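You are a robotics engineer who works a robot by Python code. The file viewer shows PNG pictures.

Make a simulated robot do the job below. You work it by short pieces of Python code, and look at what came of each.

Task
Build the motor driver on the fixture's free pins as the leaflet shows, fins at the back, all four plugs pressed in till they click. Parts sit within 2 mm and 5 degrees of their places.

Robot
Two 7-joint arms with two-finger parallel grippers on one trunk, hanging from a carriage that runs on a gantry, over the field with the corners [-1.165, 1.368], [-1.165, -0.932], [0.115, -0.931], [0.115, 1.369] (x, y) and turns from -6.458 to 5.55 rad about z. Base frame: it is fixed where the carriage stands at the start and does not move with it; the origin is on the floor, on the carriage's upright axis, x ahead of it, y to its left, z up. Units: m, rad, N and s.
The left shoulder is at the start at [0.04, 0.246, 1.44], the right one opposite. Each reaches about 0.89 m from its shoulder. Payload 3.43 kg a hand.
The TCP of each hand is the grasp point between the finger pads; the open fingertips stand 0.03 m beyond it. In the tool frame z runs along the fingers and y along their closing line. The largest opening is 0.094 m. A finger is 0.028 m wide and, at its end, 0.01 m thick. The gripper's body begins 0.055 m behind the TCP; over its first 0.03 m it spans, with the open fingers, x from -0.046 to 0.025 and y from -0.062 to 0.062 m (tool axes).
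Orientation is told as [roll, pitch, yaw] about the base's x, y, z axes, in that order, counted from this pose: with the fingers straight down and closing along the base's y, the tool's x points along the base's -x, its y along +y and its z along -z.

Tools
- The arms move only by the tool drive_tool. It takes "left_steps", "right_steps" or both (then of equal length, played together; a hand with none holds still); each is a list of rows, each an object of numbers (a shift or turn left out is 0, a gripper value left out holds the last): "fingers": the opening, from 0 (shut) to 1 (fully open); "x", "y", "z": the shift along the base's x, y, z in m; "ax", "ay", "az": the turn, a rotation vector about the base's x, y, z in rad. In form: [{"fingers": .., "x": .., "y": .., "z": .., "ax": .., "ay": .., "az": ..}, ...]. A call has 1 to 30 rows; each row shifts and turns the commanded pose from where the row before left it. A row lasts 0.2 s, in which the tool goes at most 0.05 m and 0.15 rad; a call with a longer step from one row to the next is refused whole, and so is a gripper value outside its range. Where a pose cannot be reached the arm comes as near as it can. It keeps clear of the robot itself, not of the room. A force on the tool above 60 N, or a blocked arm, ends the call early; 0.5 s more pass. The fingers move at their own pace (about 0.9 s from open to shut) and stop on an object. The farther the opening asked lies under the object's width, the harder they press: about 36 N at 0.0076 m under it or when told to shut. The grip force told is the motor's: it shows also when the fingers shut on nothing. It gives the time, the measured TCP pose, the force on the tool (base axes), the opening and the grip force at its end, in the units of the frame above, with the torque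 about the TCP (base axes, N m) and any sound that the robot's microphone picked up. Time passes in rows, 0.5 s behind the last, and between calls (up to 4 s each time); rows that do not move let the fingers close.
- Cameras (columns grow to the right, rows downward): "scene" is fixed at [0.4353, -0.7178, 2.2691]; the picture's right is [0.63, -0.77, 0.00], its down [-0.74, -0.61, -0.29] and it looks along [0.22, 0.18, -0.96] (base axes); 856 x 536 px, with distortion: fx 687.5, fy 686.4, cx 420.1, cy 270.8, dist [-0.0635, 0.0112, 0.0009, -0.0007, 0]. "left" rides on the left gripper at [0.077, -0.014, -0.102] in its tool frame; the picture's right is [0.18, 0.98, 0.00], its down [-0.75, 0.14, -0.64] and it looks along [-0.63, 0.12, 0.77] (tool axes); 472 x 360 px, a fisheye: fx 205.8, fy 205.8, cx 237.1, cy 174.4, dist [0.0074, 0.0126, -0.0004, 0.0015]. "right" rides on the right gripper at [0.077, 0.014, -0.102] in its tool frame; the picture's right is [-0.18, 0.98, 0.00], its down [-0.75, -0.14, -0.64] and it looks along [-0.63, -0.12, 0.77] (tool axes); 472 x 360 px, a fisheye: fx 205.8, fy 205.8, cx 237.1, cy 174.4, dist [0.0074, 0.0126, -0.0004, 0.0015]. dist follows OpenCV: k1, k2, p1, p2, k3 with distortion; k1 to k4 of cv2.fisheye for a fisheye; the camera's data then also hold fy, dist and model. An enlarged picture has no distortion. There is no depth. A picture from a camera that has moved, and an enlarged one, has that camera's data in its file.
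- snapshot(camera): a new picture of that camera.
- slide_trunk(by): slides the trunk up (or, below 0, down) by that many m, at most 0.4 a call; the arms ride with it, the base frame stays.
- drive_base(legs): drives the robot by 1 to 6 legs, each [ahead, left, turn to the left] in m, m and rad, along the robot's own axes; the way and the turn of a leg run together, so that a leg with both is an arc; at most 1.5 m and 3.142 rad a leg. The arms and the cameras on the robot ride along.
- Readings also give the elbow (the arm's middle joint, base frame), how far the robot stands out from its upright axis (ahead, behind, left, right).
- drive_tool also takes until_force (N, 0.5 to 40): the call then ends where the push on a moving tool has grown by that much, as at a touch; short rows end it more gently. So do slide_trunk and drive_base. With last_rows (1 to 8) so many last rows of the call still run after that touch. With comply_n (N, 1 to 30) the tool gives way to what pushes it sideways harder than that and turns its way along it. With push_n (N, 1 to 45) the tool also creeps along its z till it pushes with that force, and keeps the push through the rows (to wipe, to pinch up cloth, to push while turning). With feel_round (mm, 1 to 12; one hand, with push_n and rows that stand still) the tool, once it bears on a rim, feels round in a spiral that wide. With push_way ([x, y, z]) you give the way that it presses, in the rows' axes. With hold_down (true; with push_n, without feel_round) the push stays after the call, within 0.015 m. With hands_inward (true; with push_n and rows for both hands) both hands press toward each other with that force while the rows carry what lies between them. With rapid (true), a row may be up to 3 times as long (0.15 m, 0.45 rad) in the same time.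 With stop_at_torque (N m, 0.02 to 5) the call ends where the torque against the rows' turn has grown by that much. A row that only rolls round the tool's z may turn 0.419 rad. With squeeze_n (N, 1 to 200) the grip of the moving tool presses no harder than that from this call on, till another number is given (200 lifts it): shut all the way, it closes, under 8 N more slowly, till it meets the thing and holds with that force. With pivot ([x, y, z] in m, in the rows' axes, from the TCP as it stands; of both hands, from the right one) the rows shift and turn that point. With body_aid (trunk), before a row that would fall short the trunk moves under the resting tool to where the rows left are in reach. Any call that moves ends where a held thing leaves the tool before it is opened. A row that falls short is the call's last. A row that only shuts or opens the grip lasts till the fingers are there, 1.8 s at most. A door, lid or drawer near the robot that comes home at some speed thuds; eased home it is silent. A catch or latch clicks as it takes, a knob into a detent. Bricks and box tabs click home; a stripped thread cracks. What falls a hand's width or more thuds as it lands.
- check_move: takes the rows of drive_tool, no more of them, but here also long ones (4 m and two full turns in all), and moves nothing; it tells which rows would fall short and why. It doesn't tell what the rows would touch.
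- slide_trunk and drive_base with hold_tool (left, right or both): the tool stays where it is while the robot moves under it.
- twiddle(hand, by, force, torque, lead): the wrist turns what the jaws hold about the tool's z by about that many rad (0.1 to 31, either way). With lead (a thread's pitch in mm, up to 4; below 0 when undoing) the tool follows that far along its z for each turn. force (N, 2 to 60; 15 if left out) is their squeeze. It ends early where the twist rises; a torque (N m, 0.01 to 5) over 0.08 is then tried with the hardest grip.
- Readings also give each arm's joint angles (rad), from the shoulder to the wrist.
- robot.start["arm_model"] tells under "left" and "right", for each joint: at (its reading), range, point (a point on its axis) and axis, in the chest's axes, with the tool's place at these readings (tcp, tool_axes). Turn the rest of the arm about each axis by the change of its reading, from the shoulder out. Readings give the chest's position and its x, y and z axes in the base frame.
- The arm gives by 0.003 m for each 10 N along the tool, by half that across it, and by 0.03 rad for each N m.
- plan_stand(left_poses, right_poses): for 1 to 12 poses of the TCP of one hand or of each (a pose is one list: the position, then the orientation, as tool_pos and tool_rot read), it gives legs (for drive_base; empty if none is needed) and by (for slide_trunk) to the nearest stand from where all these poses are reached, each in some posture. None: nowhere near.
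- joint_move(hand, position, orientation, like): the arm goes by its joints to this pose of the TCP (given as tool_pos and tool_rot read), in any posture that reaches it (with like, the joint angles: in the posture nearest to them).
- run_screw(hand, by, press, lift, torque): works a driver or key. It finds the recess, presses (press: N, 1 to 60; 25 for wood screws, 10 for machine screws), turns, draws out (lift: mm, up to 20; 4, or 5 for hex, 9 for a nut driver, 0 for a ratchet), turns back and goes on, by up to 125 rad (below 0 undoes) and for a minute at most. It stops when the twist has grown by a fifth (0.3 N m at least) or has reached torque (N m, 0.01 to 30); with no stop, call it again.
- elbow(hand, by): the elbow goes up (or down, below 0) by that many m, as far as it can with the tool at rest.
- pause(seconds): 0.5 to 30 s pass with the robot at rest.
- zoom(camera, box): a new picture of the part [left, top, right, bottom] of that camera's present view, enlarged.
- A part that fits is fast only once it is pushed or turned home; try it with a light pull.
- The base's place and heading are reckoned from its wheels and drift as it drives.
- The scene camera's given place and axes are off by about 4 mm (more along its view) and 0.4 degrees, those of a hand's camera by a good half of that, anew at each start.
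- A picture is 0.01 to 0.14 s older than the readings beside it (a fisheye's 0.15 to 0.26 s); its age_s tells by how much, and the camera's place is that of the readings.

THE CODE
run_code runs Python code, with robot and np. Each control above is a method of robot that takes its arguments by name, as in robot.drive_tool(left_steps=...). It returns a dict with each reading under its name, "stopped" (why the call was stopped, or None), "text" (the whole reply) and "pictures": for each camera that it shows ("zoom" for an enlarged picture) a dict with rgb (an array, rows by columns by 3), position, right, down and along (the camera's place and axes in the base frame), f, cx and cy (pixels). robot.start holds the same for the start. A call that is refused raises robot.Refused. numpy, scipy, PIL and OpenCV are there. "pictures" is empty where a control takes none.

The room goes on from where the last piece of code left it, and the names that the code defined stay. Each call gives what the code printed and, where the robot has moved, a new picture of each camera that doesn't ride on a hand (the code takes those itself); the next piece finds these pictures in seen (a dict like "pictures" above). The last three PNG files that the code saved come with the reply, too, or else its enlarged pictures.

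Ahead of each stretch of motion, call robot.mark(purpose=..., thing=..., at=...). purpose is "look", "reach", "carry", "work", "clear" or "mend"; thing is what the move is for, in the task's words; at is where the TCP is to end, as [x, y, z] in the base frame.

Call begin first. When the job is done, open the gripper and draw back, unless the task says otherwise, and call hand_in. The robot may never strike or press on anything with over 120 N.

Request:
begin()

```text
The code runs in /workdir/runs/start0.
time_s: 0.0
left_tool_pos: [0.5337, -0.0415, 1.12]
left_tool_rot: [0.001, -0.001, 0.0]
left_ft_force: [-0.1, 0.0, 0.7]
left_wrist_torque: [0.06, -0.01, 0.01]
left_gripper_width: 0.0941
left_grasp_force: 0.1
left_joint angles: [0.602, -0.272, -0.527, 1.346, 0.225, -2.002, 0.375]
left_elbow: [0.2455, 0.1397, 1.1897]
right_tool_pos: [0.3745, -0.5089, 1.1561]
right_tool_rot: [0.0, 0.001, 0.0]
right_ft_force: [-0.4, 0.1, 0.3]
right_wrist_torque: [-0.01, 0.01, 0.01]
right_gripper_width: 0.0939
right_grasp_force: 0.1
right_joint angles: [-0.469, 1.831, 0.211, 1.892, -1.241, 0.136, 2.002]
right_elbow: [0.1107, -0.5723, 1.5095]
trunk travel left (down, up): [-0.593, 0.188]
robot x, y, heading: [0.0013, -0.0003, 0.002]
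stands out: [0.583, 0.094, 0.317, 0.647]
chest position: [0.0009, -0.0007, 1.4399]
chest axes: [[1.0, 0.0, 0.0], [0.0, 1.0, 0.0], [0.0, 0.0, 1.0]]
at 0 s; pictures: scene
```

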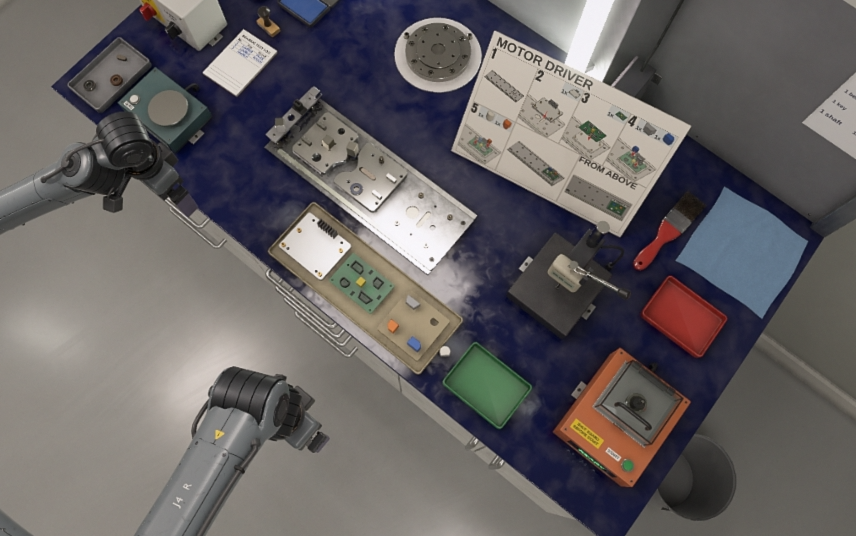

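```python
from PIL import Image
def sv(p,n): Image.fromarray(p['rgb']).save(n)
print({k:v for k,v in robot.start.items() if k not in('pictures','text')})
for n,b in [('leaf',[445,20,700,245]),('tray',[260,195,470,380]),('fix',[255,80,485,280])]:
    r=robot.zoom(camera='scene',box=b)
    p=r['pictures']['zoom']; print({k:v for k,v in p.items() if k!='rgb'},p['rgb'].shape)
    sv(p,n+'.png')
```

```text
{'stopped': None, 'time_s': 0.0, 'left_tool_pos': [0.5337, -0.0415, 1.12], 'left_tool_rot': [0.001, -0.001, 0.0], 'left_ft_force': [-0.1, 0.0, 0.7], 'left_wrist_torque': [0.06, -0.01, 0.01], 'left_gripper_width': 0.0941, 'left_grasp_force': 0.1, 'left_joint angles': [0.602, -0.272, -0.527, 1.346, 0.225, -2.002, 0.375], 'left_elbow': [0.2455, 0.1397, 1.1897], 'right_tool_pos': [0.3745, -0.5089, 1.1561], 'right_tool_rot': [0.0, 0.001, 0.0], 'right_ft_force': [-0.4, 0.1, 0.3], 'right_wrist_torque': [-0.01, 0.01, 0.01], 'right_gripper_width': 0.0939, 'right_grasp_force': 0.1, 'right_joint angles': [-0.469, 1.831, 0.211, 1.892, -1.241, 0.136, 2.002], 'right_elbow': [0.1107, -0.5723, 1.5095], 'trunk travel left (down, up)': [-0.593, 0.188], 'robot x, y, heading': [0.0013, -0.0003, 0.002], 'stands out': [0.583, 0.094, 0.317, 0.647], 'chest position': [0.0009, -0.0007, 1.4399], 'chest axes': [[1.0, 0.0, 0.0], [0.0, 1.0, 0.0], [0.0, 0.0, 1.0]], 'arm_model': {'left': {'at': [0.60196, -0.27192, -0.52639, 1.34495, 0.22445, -2.00224, 0.37542], 'range': [[-1.15192, 2.96706], [-0.40143, 2.56563], [-2.56563, 2.56563], [0.03491, 2.51327], [-1.46608, 1.46608], [-2.00713, 2.00713], [-3.00197, 3.00197]], 'point': [[0.04, 0.1732, 0.0], [0.04, 0.2462, 0.0], [0.0954, 0.2189, -0.0807], [0.2447, 0.1401, -0.2502], [0.4669, -0.0153, -0.1631], [0.533, -0.0413, -0.1305], [0.533, -0.0413, -0.1855]], 'axis':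 [[0.0, -1.0, 0.0], [0.8242, 0.0, 0.5663], [-0.5455, 0.2686, 0.7939], [-0.5456, -0.8329, -0.0931], [-0.3892, 0.1534, 0.9083], [-0.3667, -0.9303, 0.0], [-0.0001, 0.0, 1.0]], 'slides': [False, False, False, False, False, False, False], 'tcp': [0.533, -0.0413, -0.3205], 'tool_axes': [[-1.0, 0.0001, -0.0001], [0.0001, 1.0, 0.0], [0.0001, 0.0, -1.0]]}, 'right': {'at': [-0.46897, 1.83102, 0.21049, 1.89106, -1.24075, 0.13561, 2.00189], 'range': [[-1.15192, 2.96706], [-0.40143, 2.56563], [-2.56563, 2.56563], [0.03491, 2.51327], [-1.46608, 1.46608], [-2.00713, 2.00713], [-3.00197, 3.00197]], 'point': [[0.04, -0.1732, 0.0], [0.04, -0.2462, 0.0], [0.0518, -0.3444, 0.0233], [0.1095, -0.5719, 0.0696], [0.371, -0.4995, -0.017], [0.3754, -0.5091, -0.0945], [0.3754, -0.5091, -0.1495]], 'axis': [[0.0, -1.0, 0.0], [-0.892, 0.0, 0.452], [0.1163, -0.9663, 0.2295], [0.2408, 0.2516, 0.9374], [0.4138, -0.9003, 0.1353], [0.9086, 0.4176, 0.0002], [0.0003, -0.0001, -1.0]], 'slides': [False, False, False, False, False, False, False], 'tcp': [0.3755, -0.5091, -0.2845], 'tool_axes': [[-1.0, 0.0002, -0.0003], [0.0002, 1.0, -0.0001], [0.0003, -0.0001, -1.0]]}}}
{'position': array([ 0.4353, -0.7178,  2.2691]), 'right': array([ 0.6346, -0.7729,  0.    ]), 'down': array([-0.7406, -0.6081, -0.2859]), 'along': array([ 0.221 ,  0.1814, -0.9583]), 'f': 1598.7, 'cx': 66.7, 'cy': 596.5, 'age_s': 0.049} (537, 856, 3)
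{'position': array([ 0.4353, -0.7178,  2.2691]), 'right': array([ 0.6346, -0.7729,  0.    ]), 'down': array([-0.7406, -0.6081, -0.2859]), 'along': array([ 0.221 ,  0.1814, -0.9583]), 'f': 1983.3, 'cx': 587.7, 'cy': 219.8, 'age_s': 0.049} (537, 856, 3)
{'position': array([ 0.4353, -0.7178,  2.2691]), 'right': array([ 0.6346, -0.7729,  0.    ]), 'down': array([-0.7406, -0.6081, -0.2859]), 'along': array([ 0.221 ,  0.1814, -0.9583]), 'f': 1825.0, 'cx': 562.1, 'cy': 511.9, 'age_s': 0.049} (537, 856, 3)
at 0 s; pictures: leaf.png, tray.png, fix.png
```

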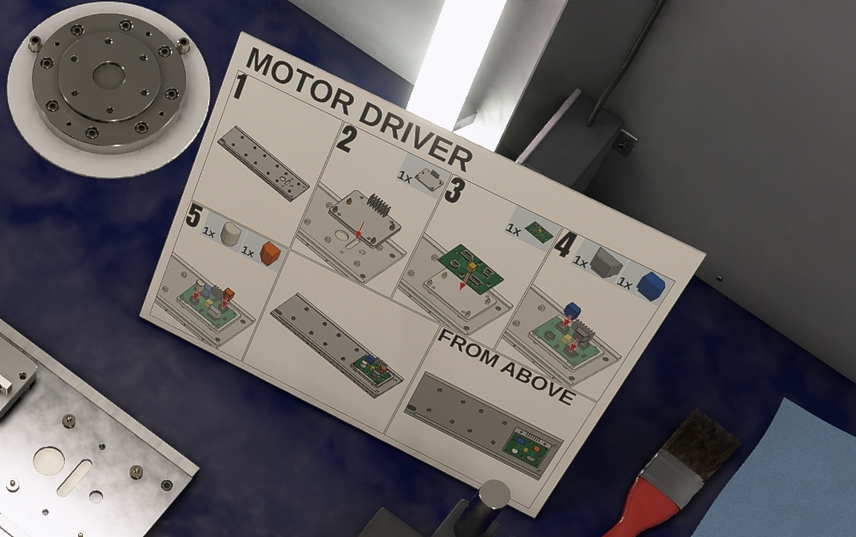

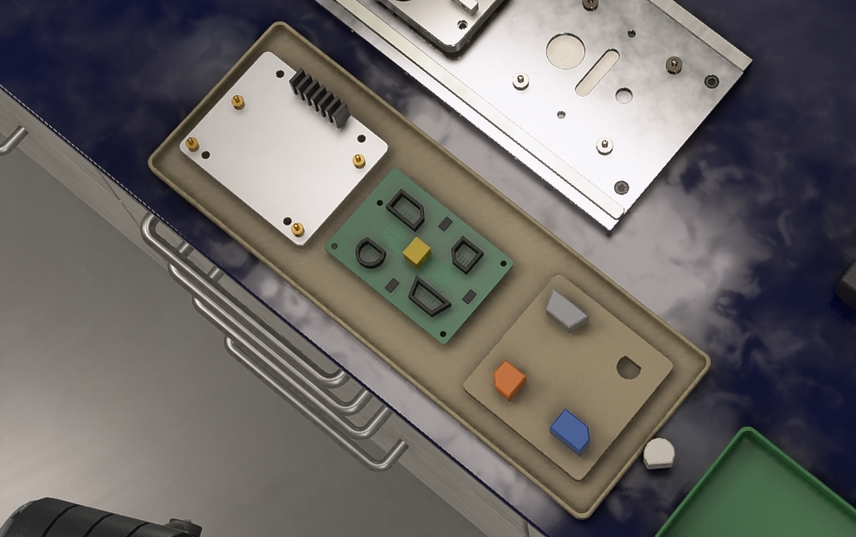

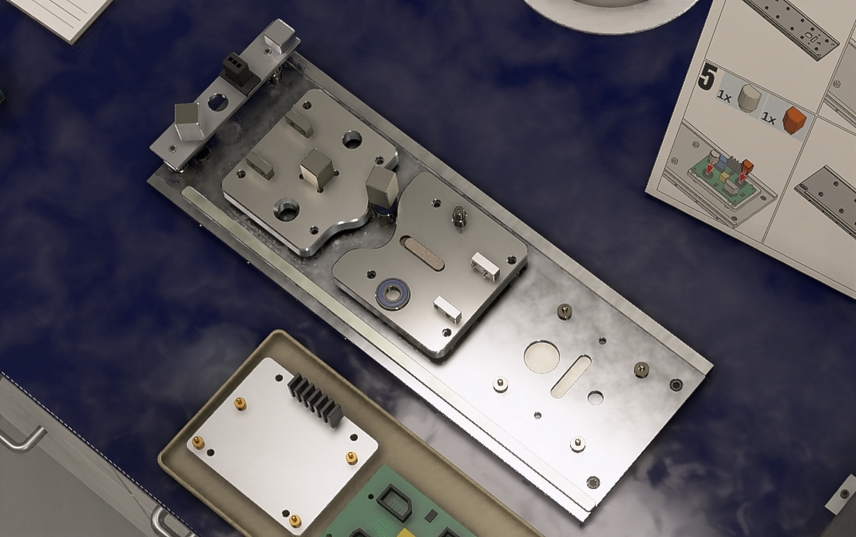

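```python
Z={}
def zm(n,b,cam='scene',show=True):
    r=robot.zoom(camera=cam,box=b)
    p=r['pictures']['zoom']; Z[n]=p
    if show: sv(p,n+'.png')
    return p
zm('l1',[505,65,615,160]);zm('l2',[590,105,690,190]);zm('l3',[450,95,520,170])
```

```text
at 0 s; pictures: l1.png, l2.png, l3.png
```

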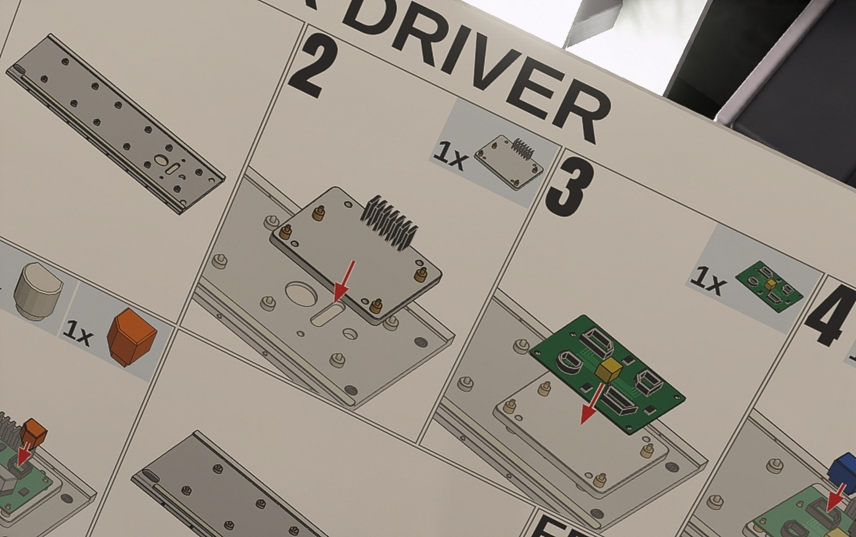

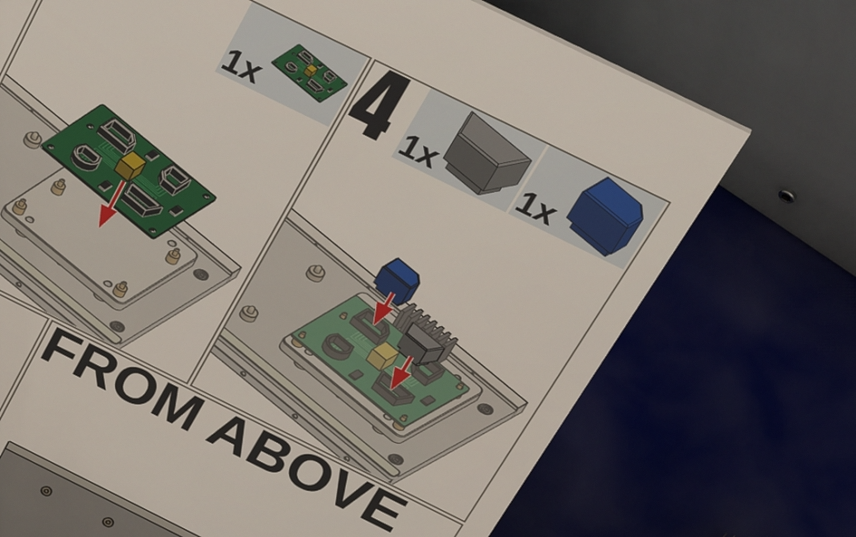

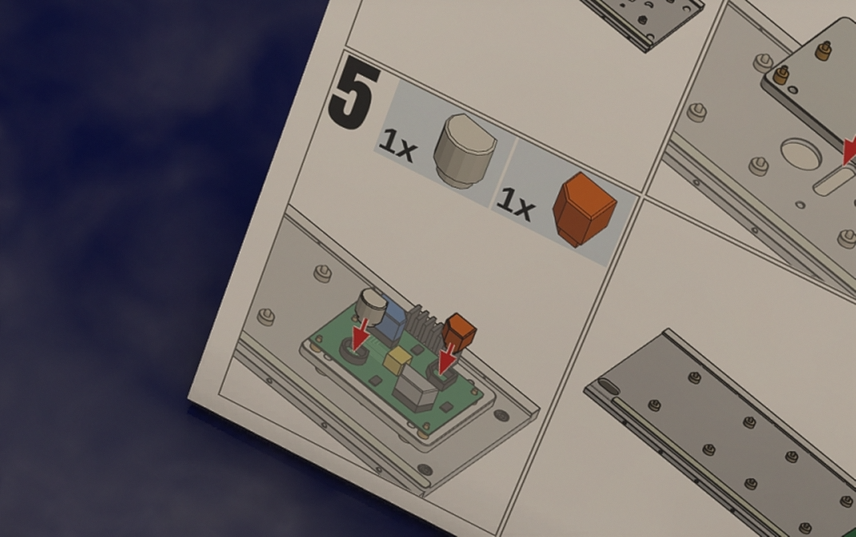

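```python
zm('l4',[590,185,640,225]);zm('l5',[525,155,575,195]);zm('l6',[560,110,620,160])
```

```text
at 0 s; pictures: l4.png, l5.png, l6.png
```

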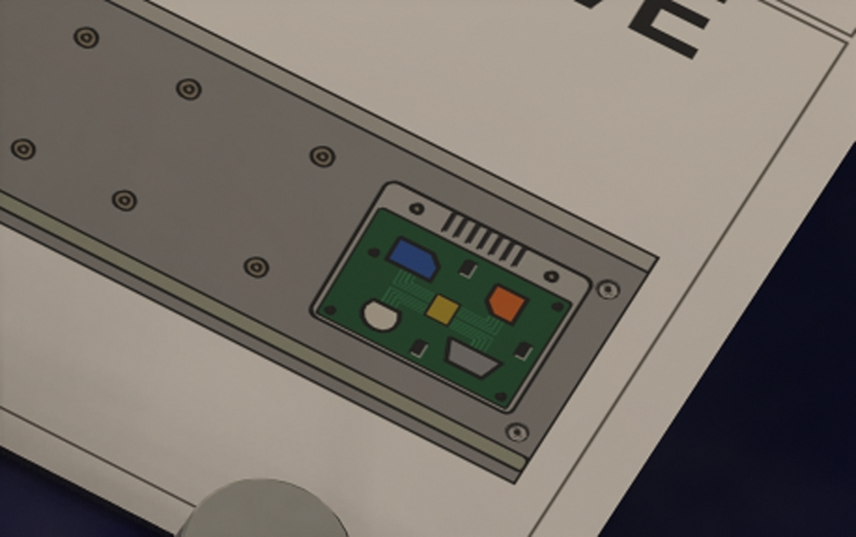

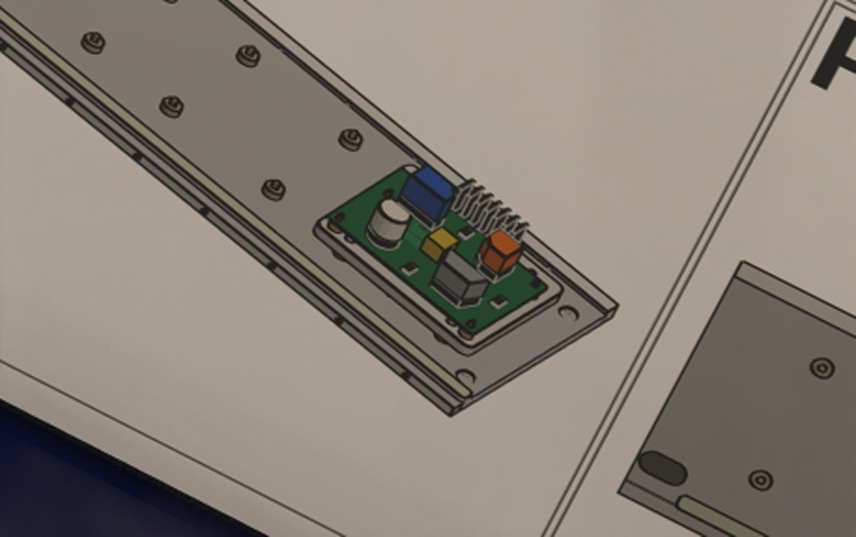

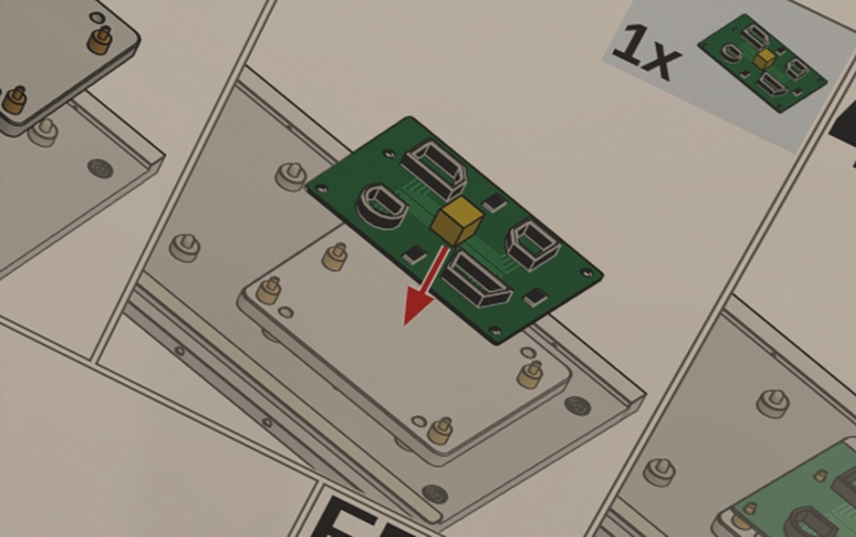

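```python
zm('plate',[275,205,360,285]);zm('board',[325,245,400,318]);zm('plugs',[372,285,460,365])
```

```text
at 0 s; pictures: plate.png, board.png, plugs.png
```

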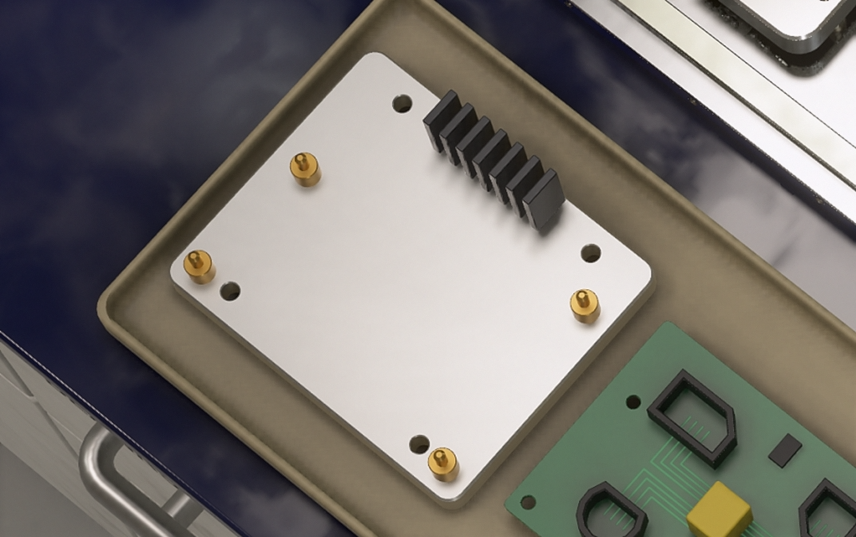

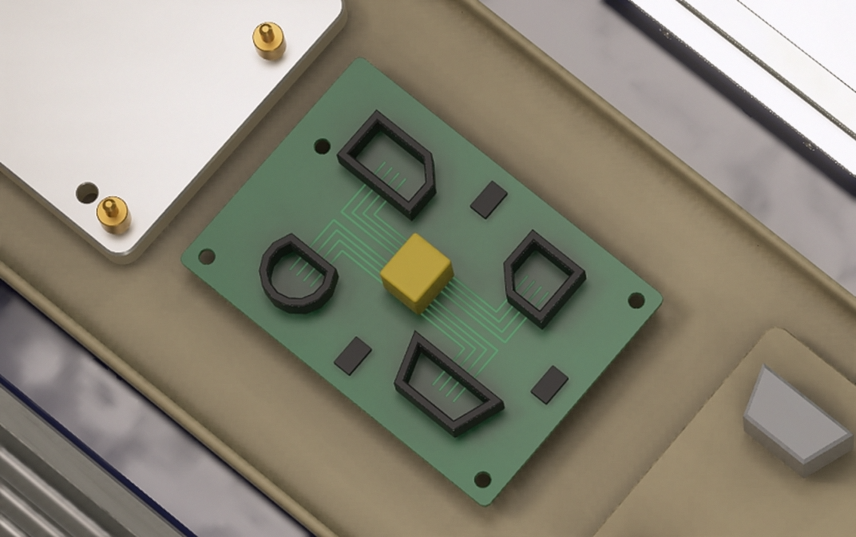

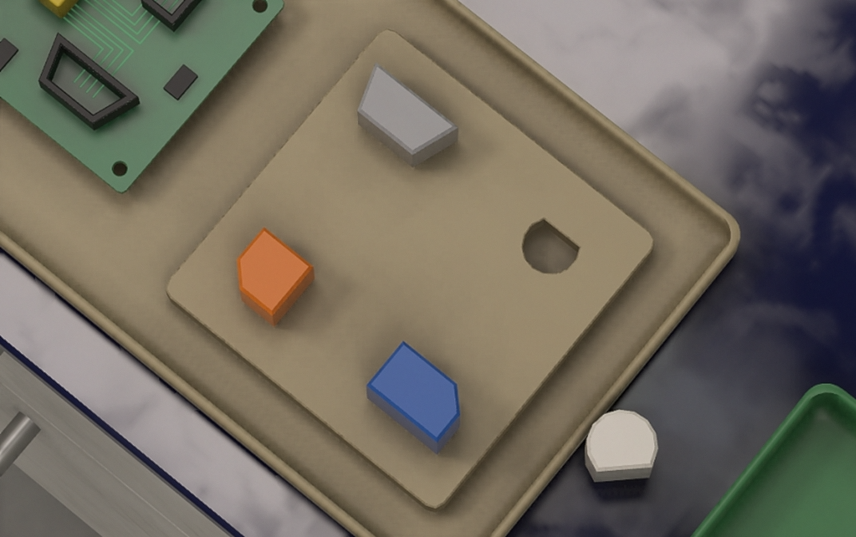

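```python
zm('pins',[385,190,480,275])
S={}
def snap(n,cam,show=True,scale=2):
    r=robot.snapshot(camera=cam); p=r['pictures'][cam]; S[n]=p
    if show:
        im=Image.fromarray(p['rgb']); im=im.resize((im.width*scale,im.height*scale),Image.LANCZOS); im.save(n+'.png')
    return p
p=snap('L0','left');print({k:v for k,v in p.items() if k!='rgb'})
p=snap('R0','right');print({k:v for k,v in p.items() if k!='rgb'})
```

```text
{'position': array([ 0.4564, -0.0571,  1.2211]), 'right': array([-1.840e-01,  9.829e-01,  6.000e-04]), 'down': array([0.7542, 0.1408, 0.6415]), 'along': array([ 0.6304,  0.1184, -0.7671]), 'f': 205.8, 'cx': 237.1, 'cy': 174.4, 'fy': 205.8, 'dist': array([ 0.0074,  0.0126, -0.0004,  0.0015]), 'model': 'fisheye', 'age_s': 0.232}
{'position': array([ 0.298 , -0.4968,  1.2577]), 'right': array([ 1.843e-01,  9.829e-01, -4.000e-04]), 'down': array([ 0.7531, -0.141 ,  0.6426]), 'along': array([ 0.6316, -0.1188, -0.7661]), 'f': 205.8, 'cx': 237.1, 'cy': 174.4, 'fy': 205.8, 'dist': array([ 0.0074,  0.0126, -0.0004,  0.0015]), 'model': 'fisheye', 'age_s': 0.186}
at 0 s; pictures: pins.png, L0.png, R0.png
```

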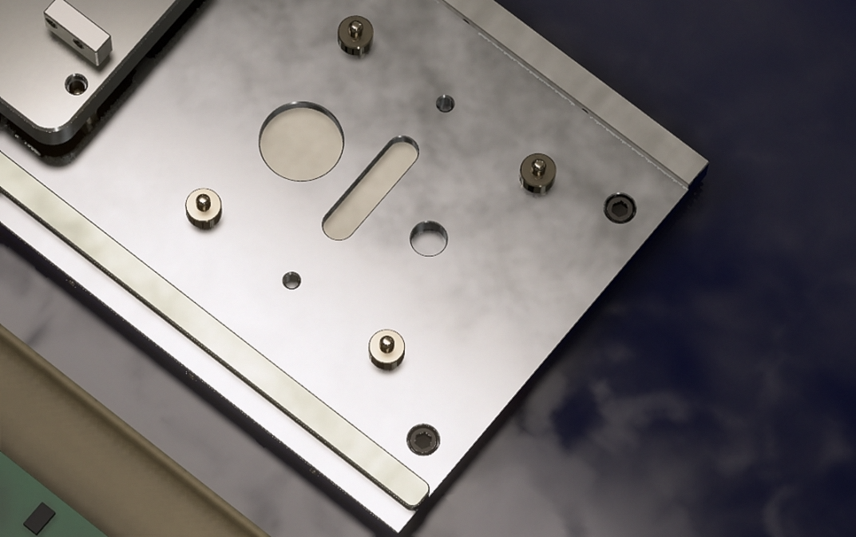

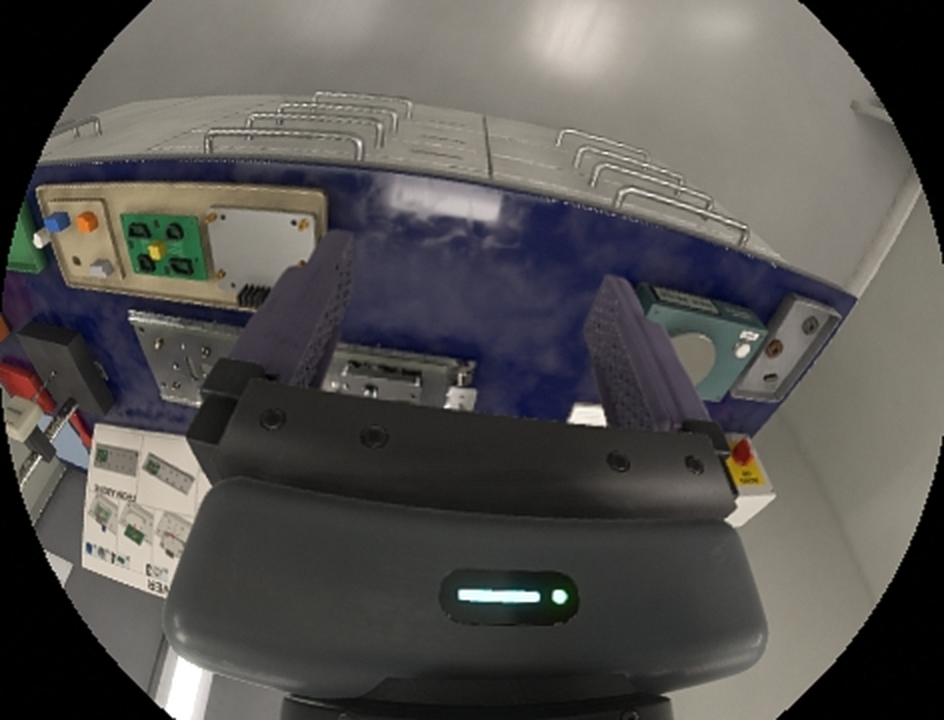

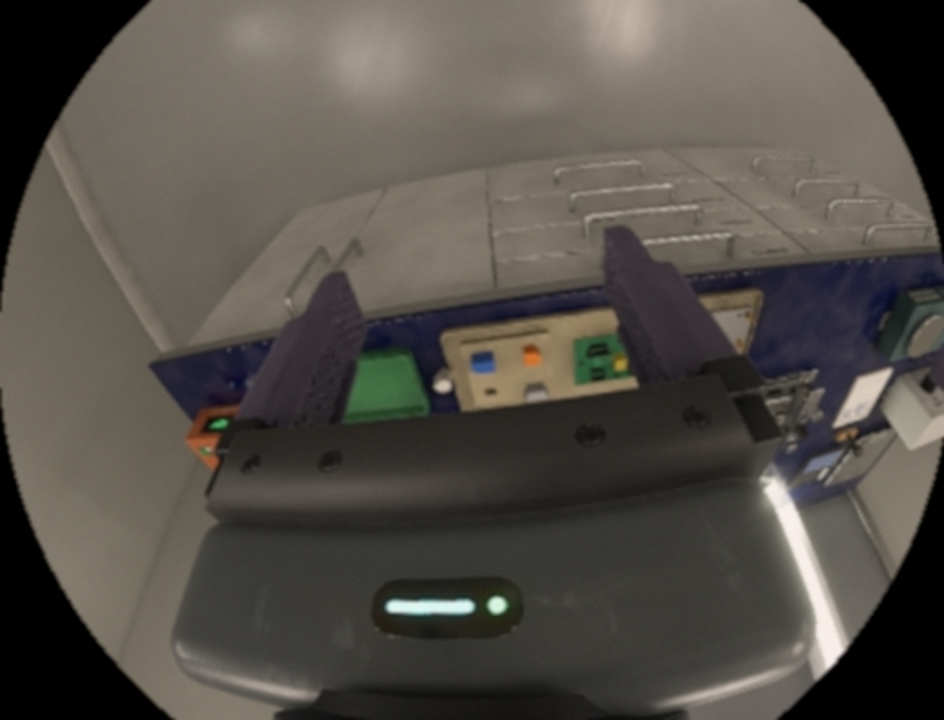

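```python
zm('L0a',[52,90,162,160],'left');zm('L0b',[12,90,72,150],'left');zm('R0a',[210,155,320,210],'right')
for n in ['L0a','L0b','R0a','plate','board','plugs','pins']: print(n,{k:v for k,v in Z[n].items() if k!='rgb'},Z[n]['rgb'].shape)
```

```text
L0a {'position': array([ 0.4564, -0.0571,  1.2211]), 'right': array([-1.840e-01,  9.829e-01,  6.000e-04]), 'down': array([0.7542, 0.1408, 0.6415]), 'along': array([ 0.6304,  0.1184, -0.7671]), 'f': 499.2, 'cx': 662.5, 'cy': 405.3, 'age_s': 0.232} (472, 472, 3)
L0b {'position': array([ 0.4564, -0.0571,  1.2211]), 'right': array([-1.840e-01,  9.829e-01,  6.000e-04]), 'down': array([0.7542, 0.1408, 0.6415]), 'along': array([ 0.6304,  0.1184, -0.7671]), 'f': 236.8, 'cx': 507.6, 'cy': 507.6, 'age_s': 0.232} (472, 472, 3)
R0a {'position': array([ 0.298 , -0.4968,  1.2577]), 'right': array([ 1.843e-01,  9.829e-01, -4.000e-04]), 'down': array([ 0.7531, -0.141 ,  0.6426]), 'along': array([ 0.6316, -0.1188, -0.7661]), 'f': 838.5, 'cx': 111.7, 'cy': 200.3, 'age_s': 0.186} (472, 472, 3)
plate {'position': array([ 0.4353, -0.7178,  2.2691]), 'right': array([ 0.6346, -0.7729,  0.    ]), 'down': array([-0.7406, -0.6081, -0.2859]), 'along': array([ 0.221 ,  0.1814, -0.9583]), 'f': 4588.5, 'cx': 1114.1, 'cy': 441.3, 'age_s': 0.049} (537, 856, 3)
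board {'position': array([ 0.4353, -0.7178,  2.2691]), 'right': array([ 0.6346, -0.7729,  0.    ]), 'down': array([-0.7406, -0.6081, -0.2859]), 'along': array([ 0.221 ,  0.1814, -0.9583]), 'f': 5040.9, 'cx': 850.5, 'cy': 189.8, 'age_s': 0.049} (537, 856, 3)
plugs {'position': array([ 0.4353, -0.7178,  2.2691]), 'right': array([ 0.6346, -0.7729,  0.    ]), 'down': array([-0.7406, -0.6081, -0.2859]), 'along': array([ 0.221 ,  0.1814, -0.9583]), 'f': 4598.2, 'cx': 455.1, 'cy': -95.5, 'age_s': 0.049} (537, 856, 3)
pins {'position': array([ 0.4353, -0.7178,  2.2691]), 'right': array([ 0.6346, -0.7729,  0.    ]), 'down': array([-0.7406, -0.6081, -0.2859]), 'along': array([ 0.221 ,  0.1814, -0.9583]), 'f': 4323.7, 'cx': 349.6, 'cy': 509.8, 'age_s': 0.049} (537, 856, 3)
at 0 s; pictures: L0a.png, L0b.png, R0a.png
```

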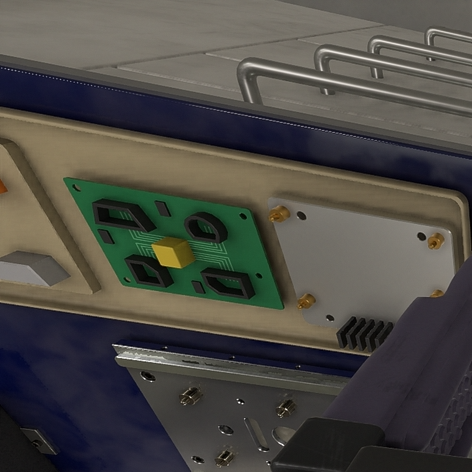

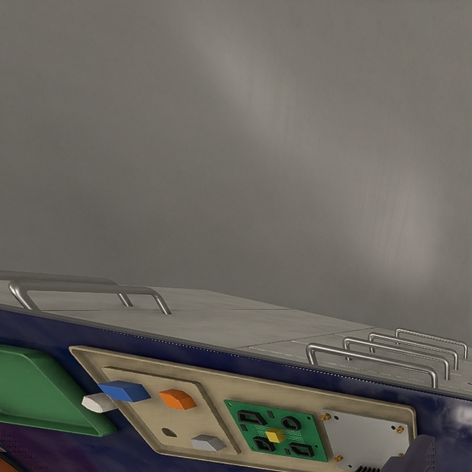

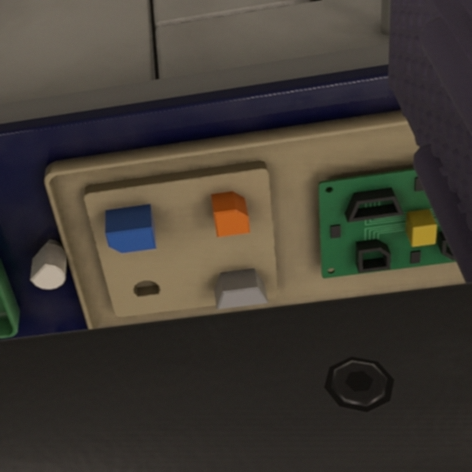

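```python
import cv2
np.set_printoptions(precision=4,suppress=True,linewidth=150)
def ray(p,uv):
    u,v=uv
    if p.get('model')=='fisheye':
        K=np.array([[p['f'],0,p['cx']],[0,p.get('fy',p['f']),p['cy']],[0,0,1]])
        x,y=cv2.fisheye.undistortPoints(np.array([[[u,v]]],float),K,np.array(p['dist'],float))[0,0]
    elif 'dist' in p:
        K=np.array([[p['f'],0,p['cx']],[0,p.get('fy',p['f']),p['cy']],[0,0,1]])
        x,y=cv2.undistortPoints(np.array([[[u,v]]],float),K,np.array(p['dist'],float))[0,0]
    else:
        x=(u-p['cx'])/p['f'];y=(v-p['cy'])/p['f']
    d=x*np.array(p['right'])+y*np.array(p['down'])+np.array(p['along'])
    return np.array(p['position'],float),d/np.linalg.norm(d)
def onz(p,uv,z):
    o,d=ray(p,uv); return o+d*(z-o[2])/d[2]
def tri(*obs):
    A=np.zeros((3,3));b=np.zeros(3);R=[ray(p,uv) for p,uv in obs]
    for o,d in R:
        M=np.eye(3)-np.outer(d,d);A+=M;b+=M@o
    X=np.linalg.solve(A,b)
    return X,np.array([np.linalg.norm(np.cross(X-o,d)) for o,d in R])
def proj(p,X):
    X=np.atleast_2d(X)-np.array(p['position'])
    x=X@np.array(p['right']);y=X@np.array(p['down']);z=X@np.array(p['along'])
    if p.get('model')=='fisheye':
        r=np.hypot(x,y);th=np.arctan2(r,z);k=p['dist']
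        td=th*(1+k[0]*th**2+k[1]*th**4+k[2]*th**6+k[3]*th**8)
        return np.c_[p['cx']+p['f']*td*x/r,p['cy']+p['f']*td*y/r]
    if 'dist' in p:
        K=np.array([[p['f'],0,p['cx']],[0,p.get('fy',p['f']),p['cy']],[0,0,1]])
        return cv2.projectPoints(np.c_[x,y,z],np.zeros(3),np.zeros(3),K,np.array(p['dist'],float))[0][:,0]
    return np.c_[p['cx']+p['f']*x/z,p['cy']+p['f']*y/z]
B,P,L,R_=Z['board'],Z['plate'],Z['L0a'],Z['R0a']
print(tri((B,(482,480)),(L,(77,187))),tri((B,(482,480)),(R_,(329,189))),tri((L,(77,187)),(R_,(329,189))))
print(tri((B,(636,300)),(L,(127,278))),tri((B,(636,300)),(R_,(331,270))),tri((L,(127,278)),(R_,(331,270))))
print(tri((B,(206,257)),(L,(243,216))))
print(tri((B,(322,146)),(L,(259,275))))
print('plate')
print(tri((P,(419,444)),(L,(301,215))))
print(tri((P,(230,291)),(L,(421,236))))
print(tri((P,(591,253)),(L,(329,318))))
print('pins')
print(tri((Z['pins'],(423,439)),(L,(148,376))))
print(tri((Z['pins'],(291,280)),(L,(242,401))))
print(tri((Z['pins'],(428,238)),(L,(226,430))))
```

```text
(array([ 0.6273, -0.4256,  0.8688]), array([0.0025, 0.0025])) (array([ 0.6232, -0.4294,  0.8813]), array([0.0005, 0.0005])) (array([ 0.632 , -0.4273,  0.8684]), array([0.0017, 0.0017]))
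(array([ 0.6951, -0.4252,  0.8685]), array([0.0017, 0.0017])) (array([ 0.6913, -0.4291,  0.8803]), array([0.0007, 0.0007])) (array([ 0.7   , -0.4275,  0.8684]), array([0.0025, 0.0025]))
(array([ 0.6267, -0.3213,  0.8707]), array([0.0026, 0.0026]))
(array([ 0.6727, -0.325 ,  0.8702]), array([0.0021, 0.0021]))
plate
(array([ 0.6191, -0.2818,  0.8703]), array([0.0023, 0.0023]))
(array([ 0.6184, -0.2011,  0.8722]), array([0.0022, 0.0022]))
(array([ 0.7016, -0.2817,  0.8709]), array([0.0021, 0.0021]))
pins
(array([ 0.7957, -0.4547,  0.8666]), array([0.0019, 0.0019]))
(array([ 0.8113, -0.3833,  0.8667]), array([0.0019, 0.0019]))
(array([ 0.8528, -0.4103,  0.8674]), array([0.0017, 0.0017]))
at 0 s; pictures: none, as the robot has not moved
```

```python
from PIL import ImageDraw
def ortho(p,c,z,half=(0.06,0.06),res=0.0002,name=None,grid=0.01,polys=None):
    # image up = +x, image left = +y
    nx=int(round(2*half[0]/res));ny=int(round(2*half[1]/res))
    xs=c[0]+half[0]-(np.arange(nx))*res; ys=c[1]+half[1]-(np.arange(ny))*res
    X,Y=np.meshgrid(xs,ys,indexing='ij')
    uv=proj(p,np.c_[X.ravel(),Y.ravel(),np.full(X.size,z)]).astype(np.float32)
    im=cv2.remap(p['rgb'],uv[:,0].reshape(nx,ny),uv[:,1].reshape(nx,ny),cv2.INTER_CUBIC)
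    if name:
        I=Image.fromarray(im);d=ImageDraw.Draw(I,'RGBA')
        if grid:
            for gx in np.arange(np.ceil(xs[-1]/grid),xs[0]/grid)*grid:
                r=(xs[0]-gx)/res; d.line([(0,r),(ny,r)],fill=(255,0,0,60)); d.text((0,r),'%.3f'%gx,fill=(255,255,0))
            for gy in np.arange(np.ceil(ys[-1]/grid),ys[0]/grid)*grid:
                r=(ys[0]-gy)/res; d.line([(r,0),(r,nx)],fill=(255,0,0,60)); d.text((r,0),'%.3f'%gy,fill=(255,255,0))
        for pl in polys or []:
            pts=[((ys[0]-q[1])/res,(xs[0]-q[0])/res) for q in pl]; d.line(pts+pts[:1],fill=(0,255,255,200))
        I.save(name+'.png')
    return im
ortho(Z['plate'],(0.66,-0.245),0.871,(0.085,0.09),name='o1')
ortho(Z['board'],(0.66,-0.372),0.871,(0.06,0.08),name='o2')
ortho(Z['pins'],(0.85,-0.39),0.875,(0.085,0.09),name='o3');
```

```text
at 0 s; pictures: o1.png, o2.png, o3.png
```

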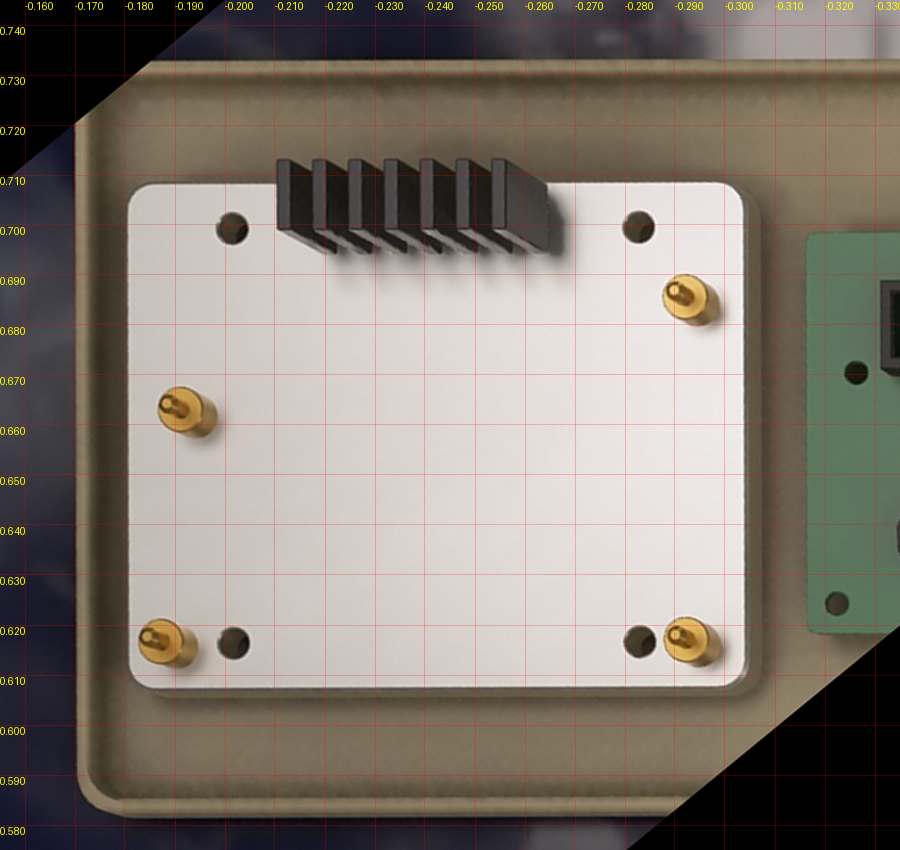

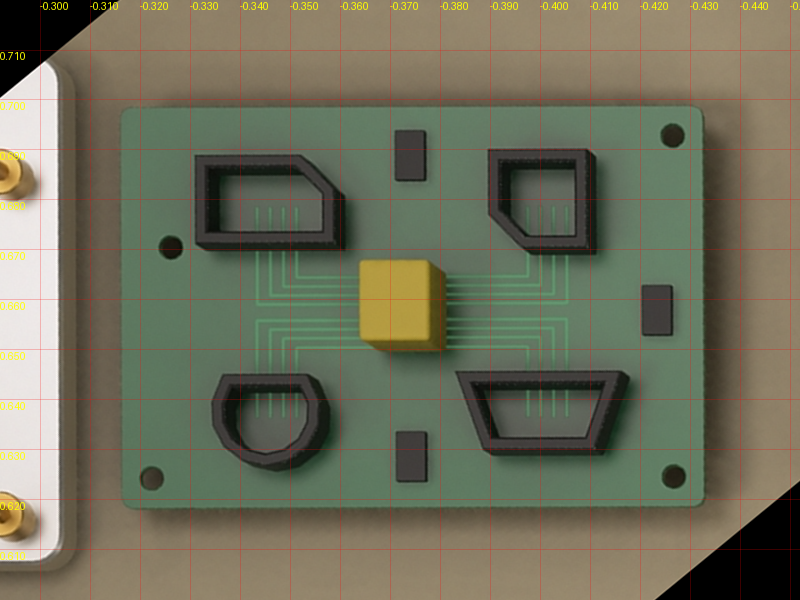

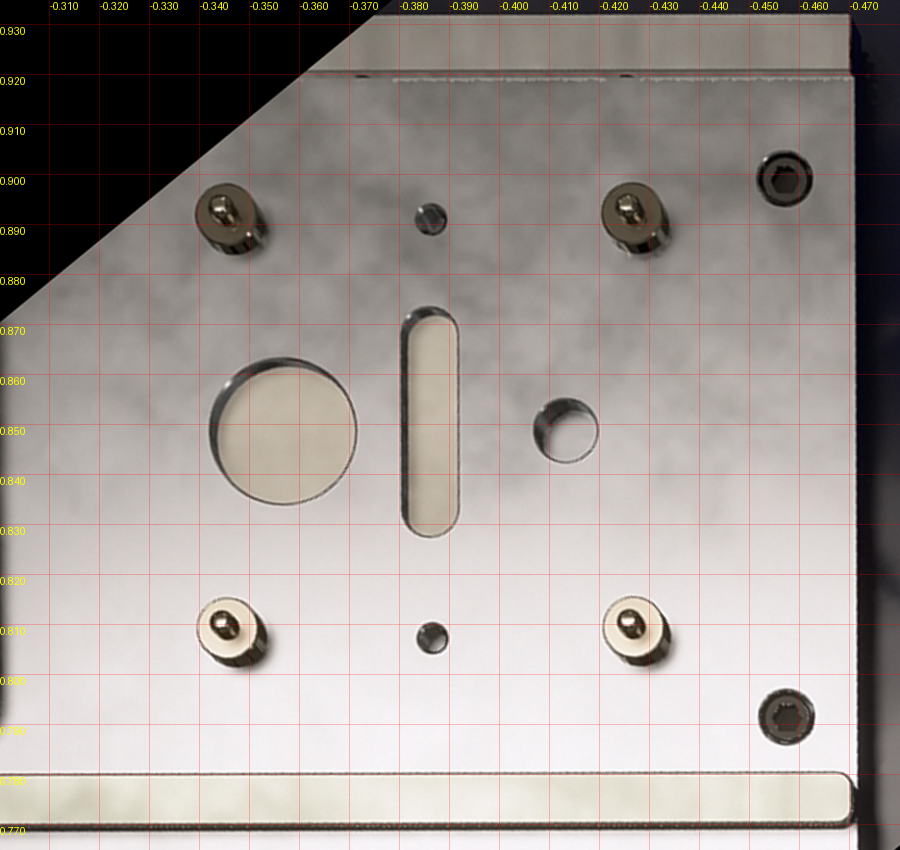

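```python
ortho(Z['plugs'],(0.66,-0.545),0.892,(0.07,0.095),name='o1')
def zs(n,b,cam,scale=2,show=True):
    p=zm(n,b,cam,show=False)
    if show:
        im=Image.fromarray(p['rgb']); im.resize((im.width*scale,im.height*scale),Image.LANCZOS).save(n+'.png')
    return p
zs('R0b',[205,165,255,205],'right')
zs('L0c',[110,105,190,200],'left')
h=np.pi/2
for hand in ['left','right']:
  for yw in [h,-h,0]:
    poses=[[0.701,-0.243,0.905,0,0,yw],[0.895,-0.387,0.92,0,0,yw],[0.895,-0.387,0.98,0,0,yw],[0.63,-0.56,0.91,0,0,yw],[0.66,-0.37,0.91,0,0,yw]]
    try:
        r=robot.plan_stand(**{hand+'_poses':poses}); print(hand,yw,r['text'])
    except Exception as e: print(hand,yw,e)
```

```text
left 1.5707963267948966 legs: [[0.1116, -0.375, 0.0], [0.0, 0.0, -1.047]]
by: -0.3
left -1.5707963267948966 legs: [[0.1116, -0.375, 0.0], [0.0, 0.0, -1.047]]
by: -0.3
left 0 legs: [[0.1116, -0.375, 0.0], [0.0, 0.0, -1.047]]
by: -0.3
right 1.5707963267948966 legs: [[0.1116, -0.225, 0.0], [0.0, 0.0, 1.047]]
by: -0.2
right -1.5707963267948966 legs: [[0.1116, -0.225, 0.0], [0.0, 0.0, 1.047]]
by: -0.2
right 0 legs: [[0.1116, -0.225, 0.0], [0.0, 0.0, 1.047]]
by: -0.2
at 0 s; pictures: scene, o1.png, R0b.png, L0c.png
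```

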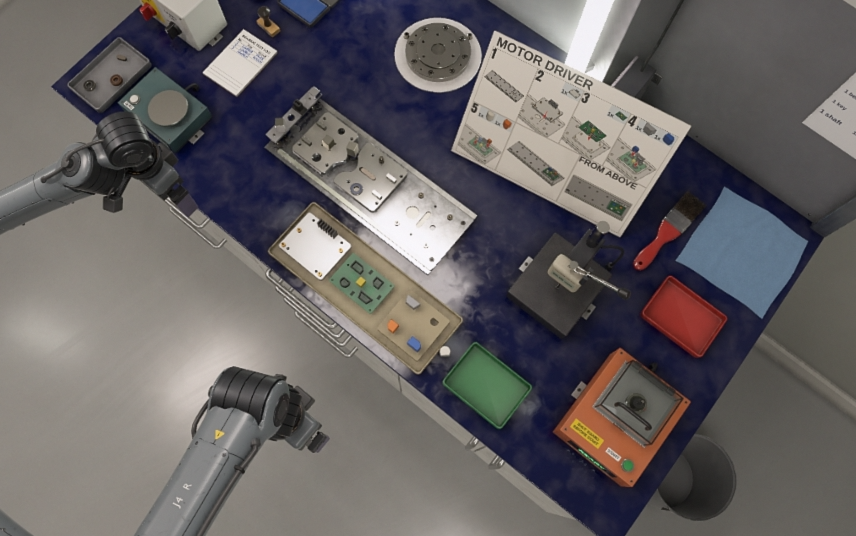

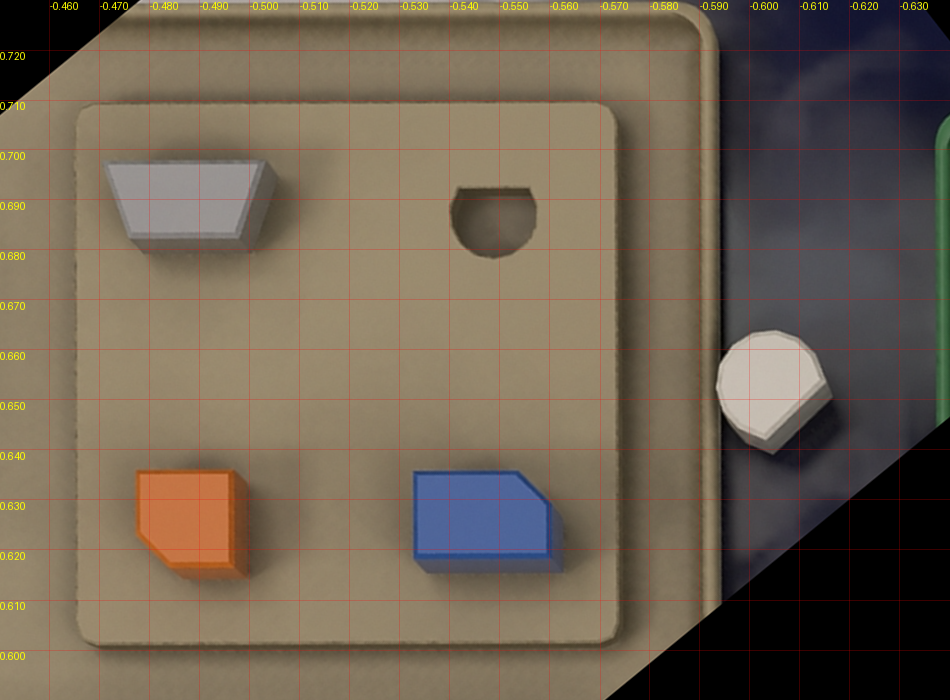

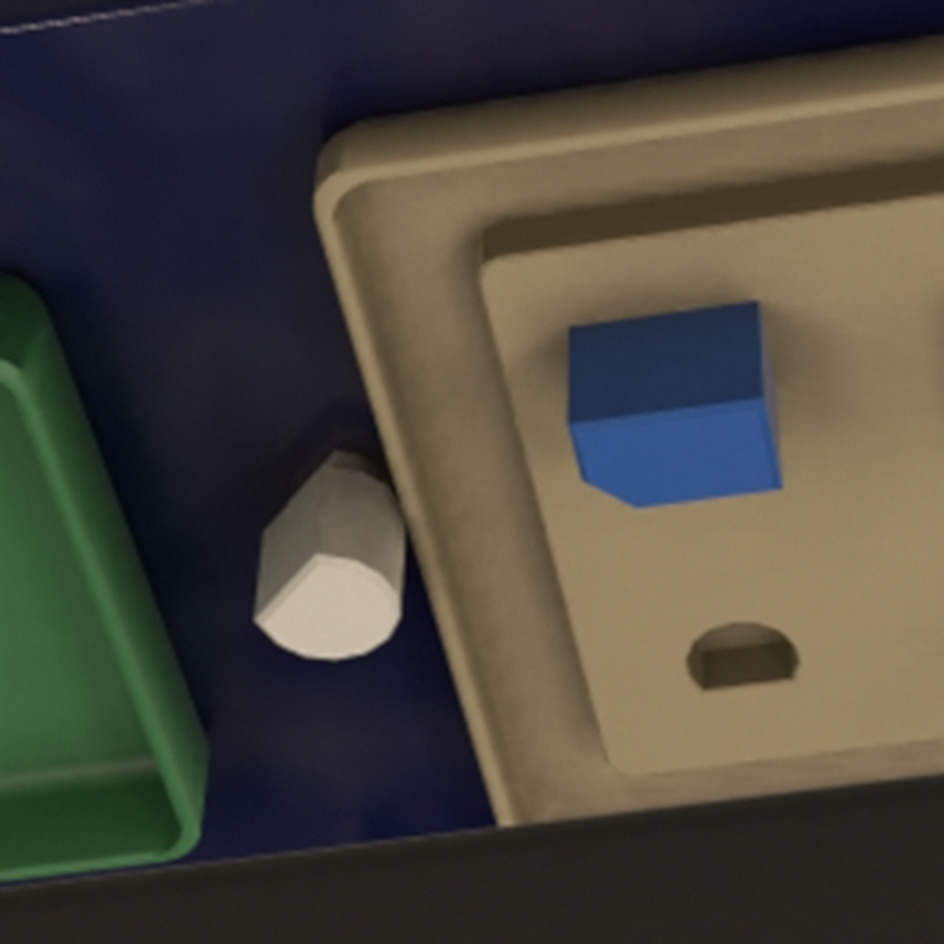

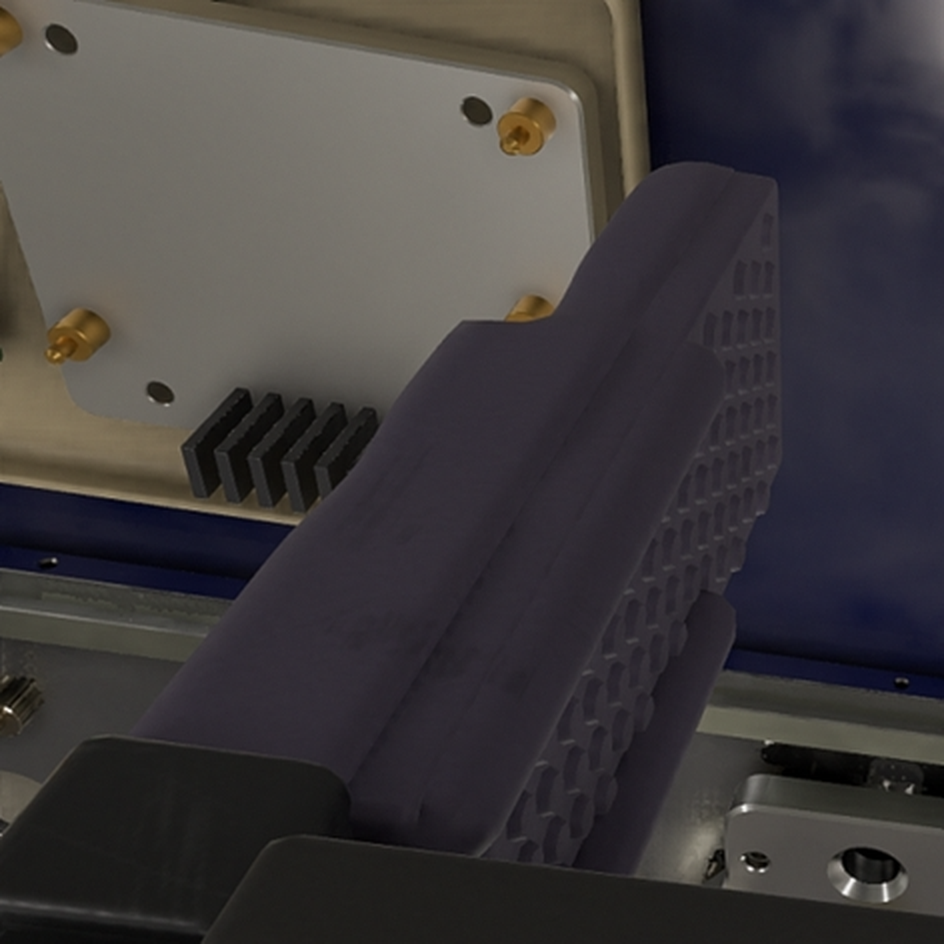

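```python
from scipy.spatial.transform import Rotation as Rot
R0=np.diag([-1.,1,-1])
def Rtool(rpy): return Rot.from_euler('xyz',rpy).as_matrix()@R0
def plane_view(p,O,U,V,ur,vr,res=0.0001,name=None,grid=0.005):
    us=np.arange(ur[0],ur[1],res);vs=np.arange(vr[0],vr[1],res)
    VV,UU=np.meshgrid(vs,us,indexing='ij')
    X=np.array(O)+UU.reshape(-1,1)*np.array(U)+VV.reshape(-1,1)*np.array(V)
    uv=proj(p,X).astype(np.float32)
    im=cv2.remap(p['rgb'],uv[:,0].reshape(VV.shape),uv[:,1].reshape(VV.shape),cv2.INTER_CUBIC)
    I=Image.fromarray((255*(im/255.)**0.6).astype(np.uint8));d=ImageDraw.Draw(I,'RGBA')
    if grid:
        for g in np.arange(np.ceil(us[0]/grid),us[-1]/grid)*grid:
            r=(g-us[0])/res;d.line([(r,0),(r,len(vs))],fill=(255,0,0,60));d.text((r,0),'%.0f'%(g*1000),fill=(255,255,0))
        for g in np.arange(np.ceil(vs[0]/grid),vs[-1]/grid)*grid:
            r=(g-vs[0])/res;d.line([(0,r),(len(us),r)],fill=(255,0,0,60));d.text((0,r),'%.0f'%(g*1000),fill=(255,255,0))
    if name:I.save(name+'.png')
    return I
pa=zs('Lf1',[105,105,195,205],'left',show=False);pb=zs('Lf2',[275,125,365,225],'left')
T=np.array(robot.start['left_tool_pos']);Rt=Rtool(robot.start['left_tool_rot'])
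a=plane_view(pa,T-0.047*Rt[:,1],Rt[:,0],Rt[:,2],(-0.025,0.025),(-0.05,0.04))
b=plane_view(pb,T+0.047*Rt[:,1],Rt[:,0],Rt[:,2],(-0.025,0.025),(-0.05,0.04))
I=Image.new('RGB',(a.width*2,a.height));I.paste(a,(0,0));I.paste(b,(a.width,0));I.save('f.png')
```

```text
at 0 s; pictures: Lf2.png, f.png
```

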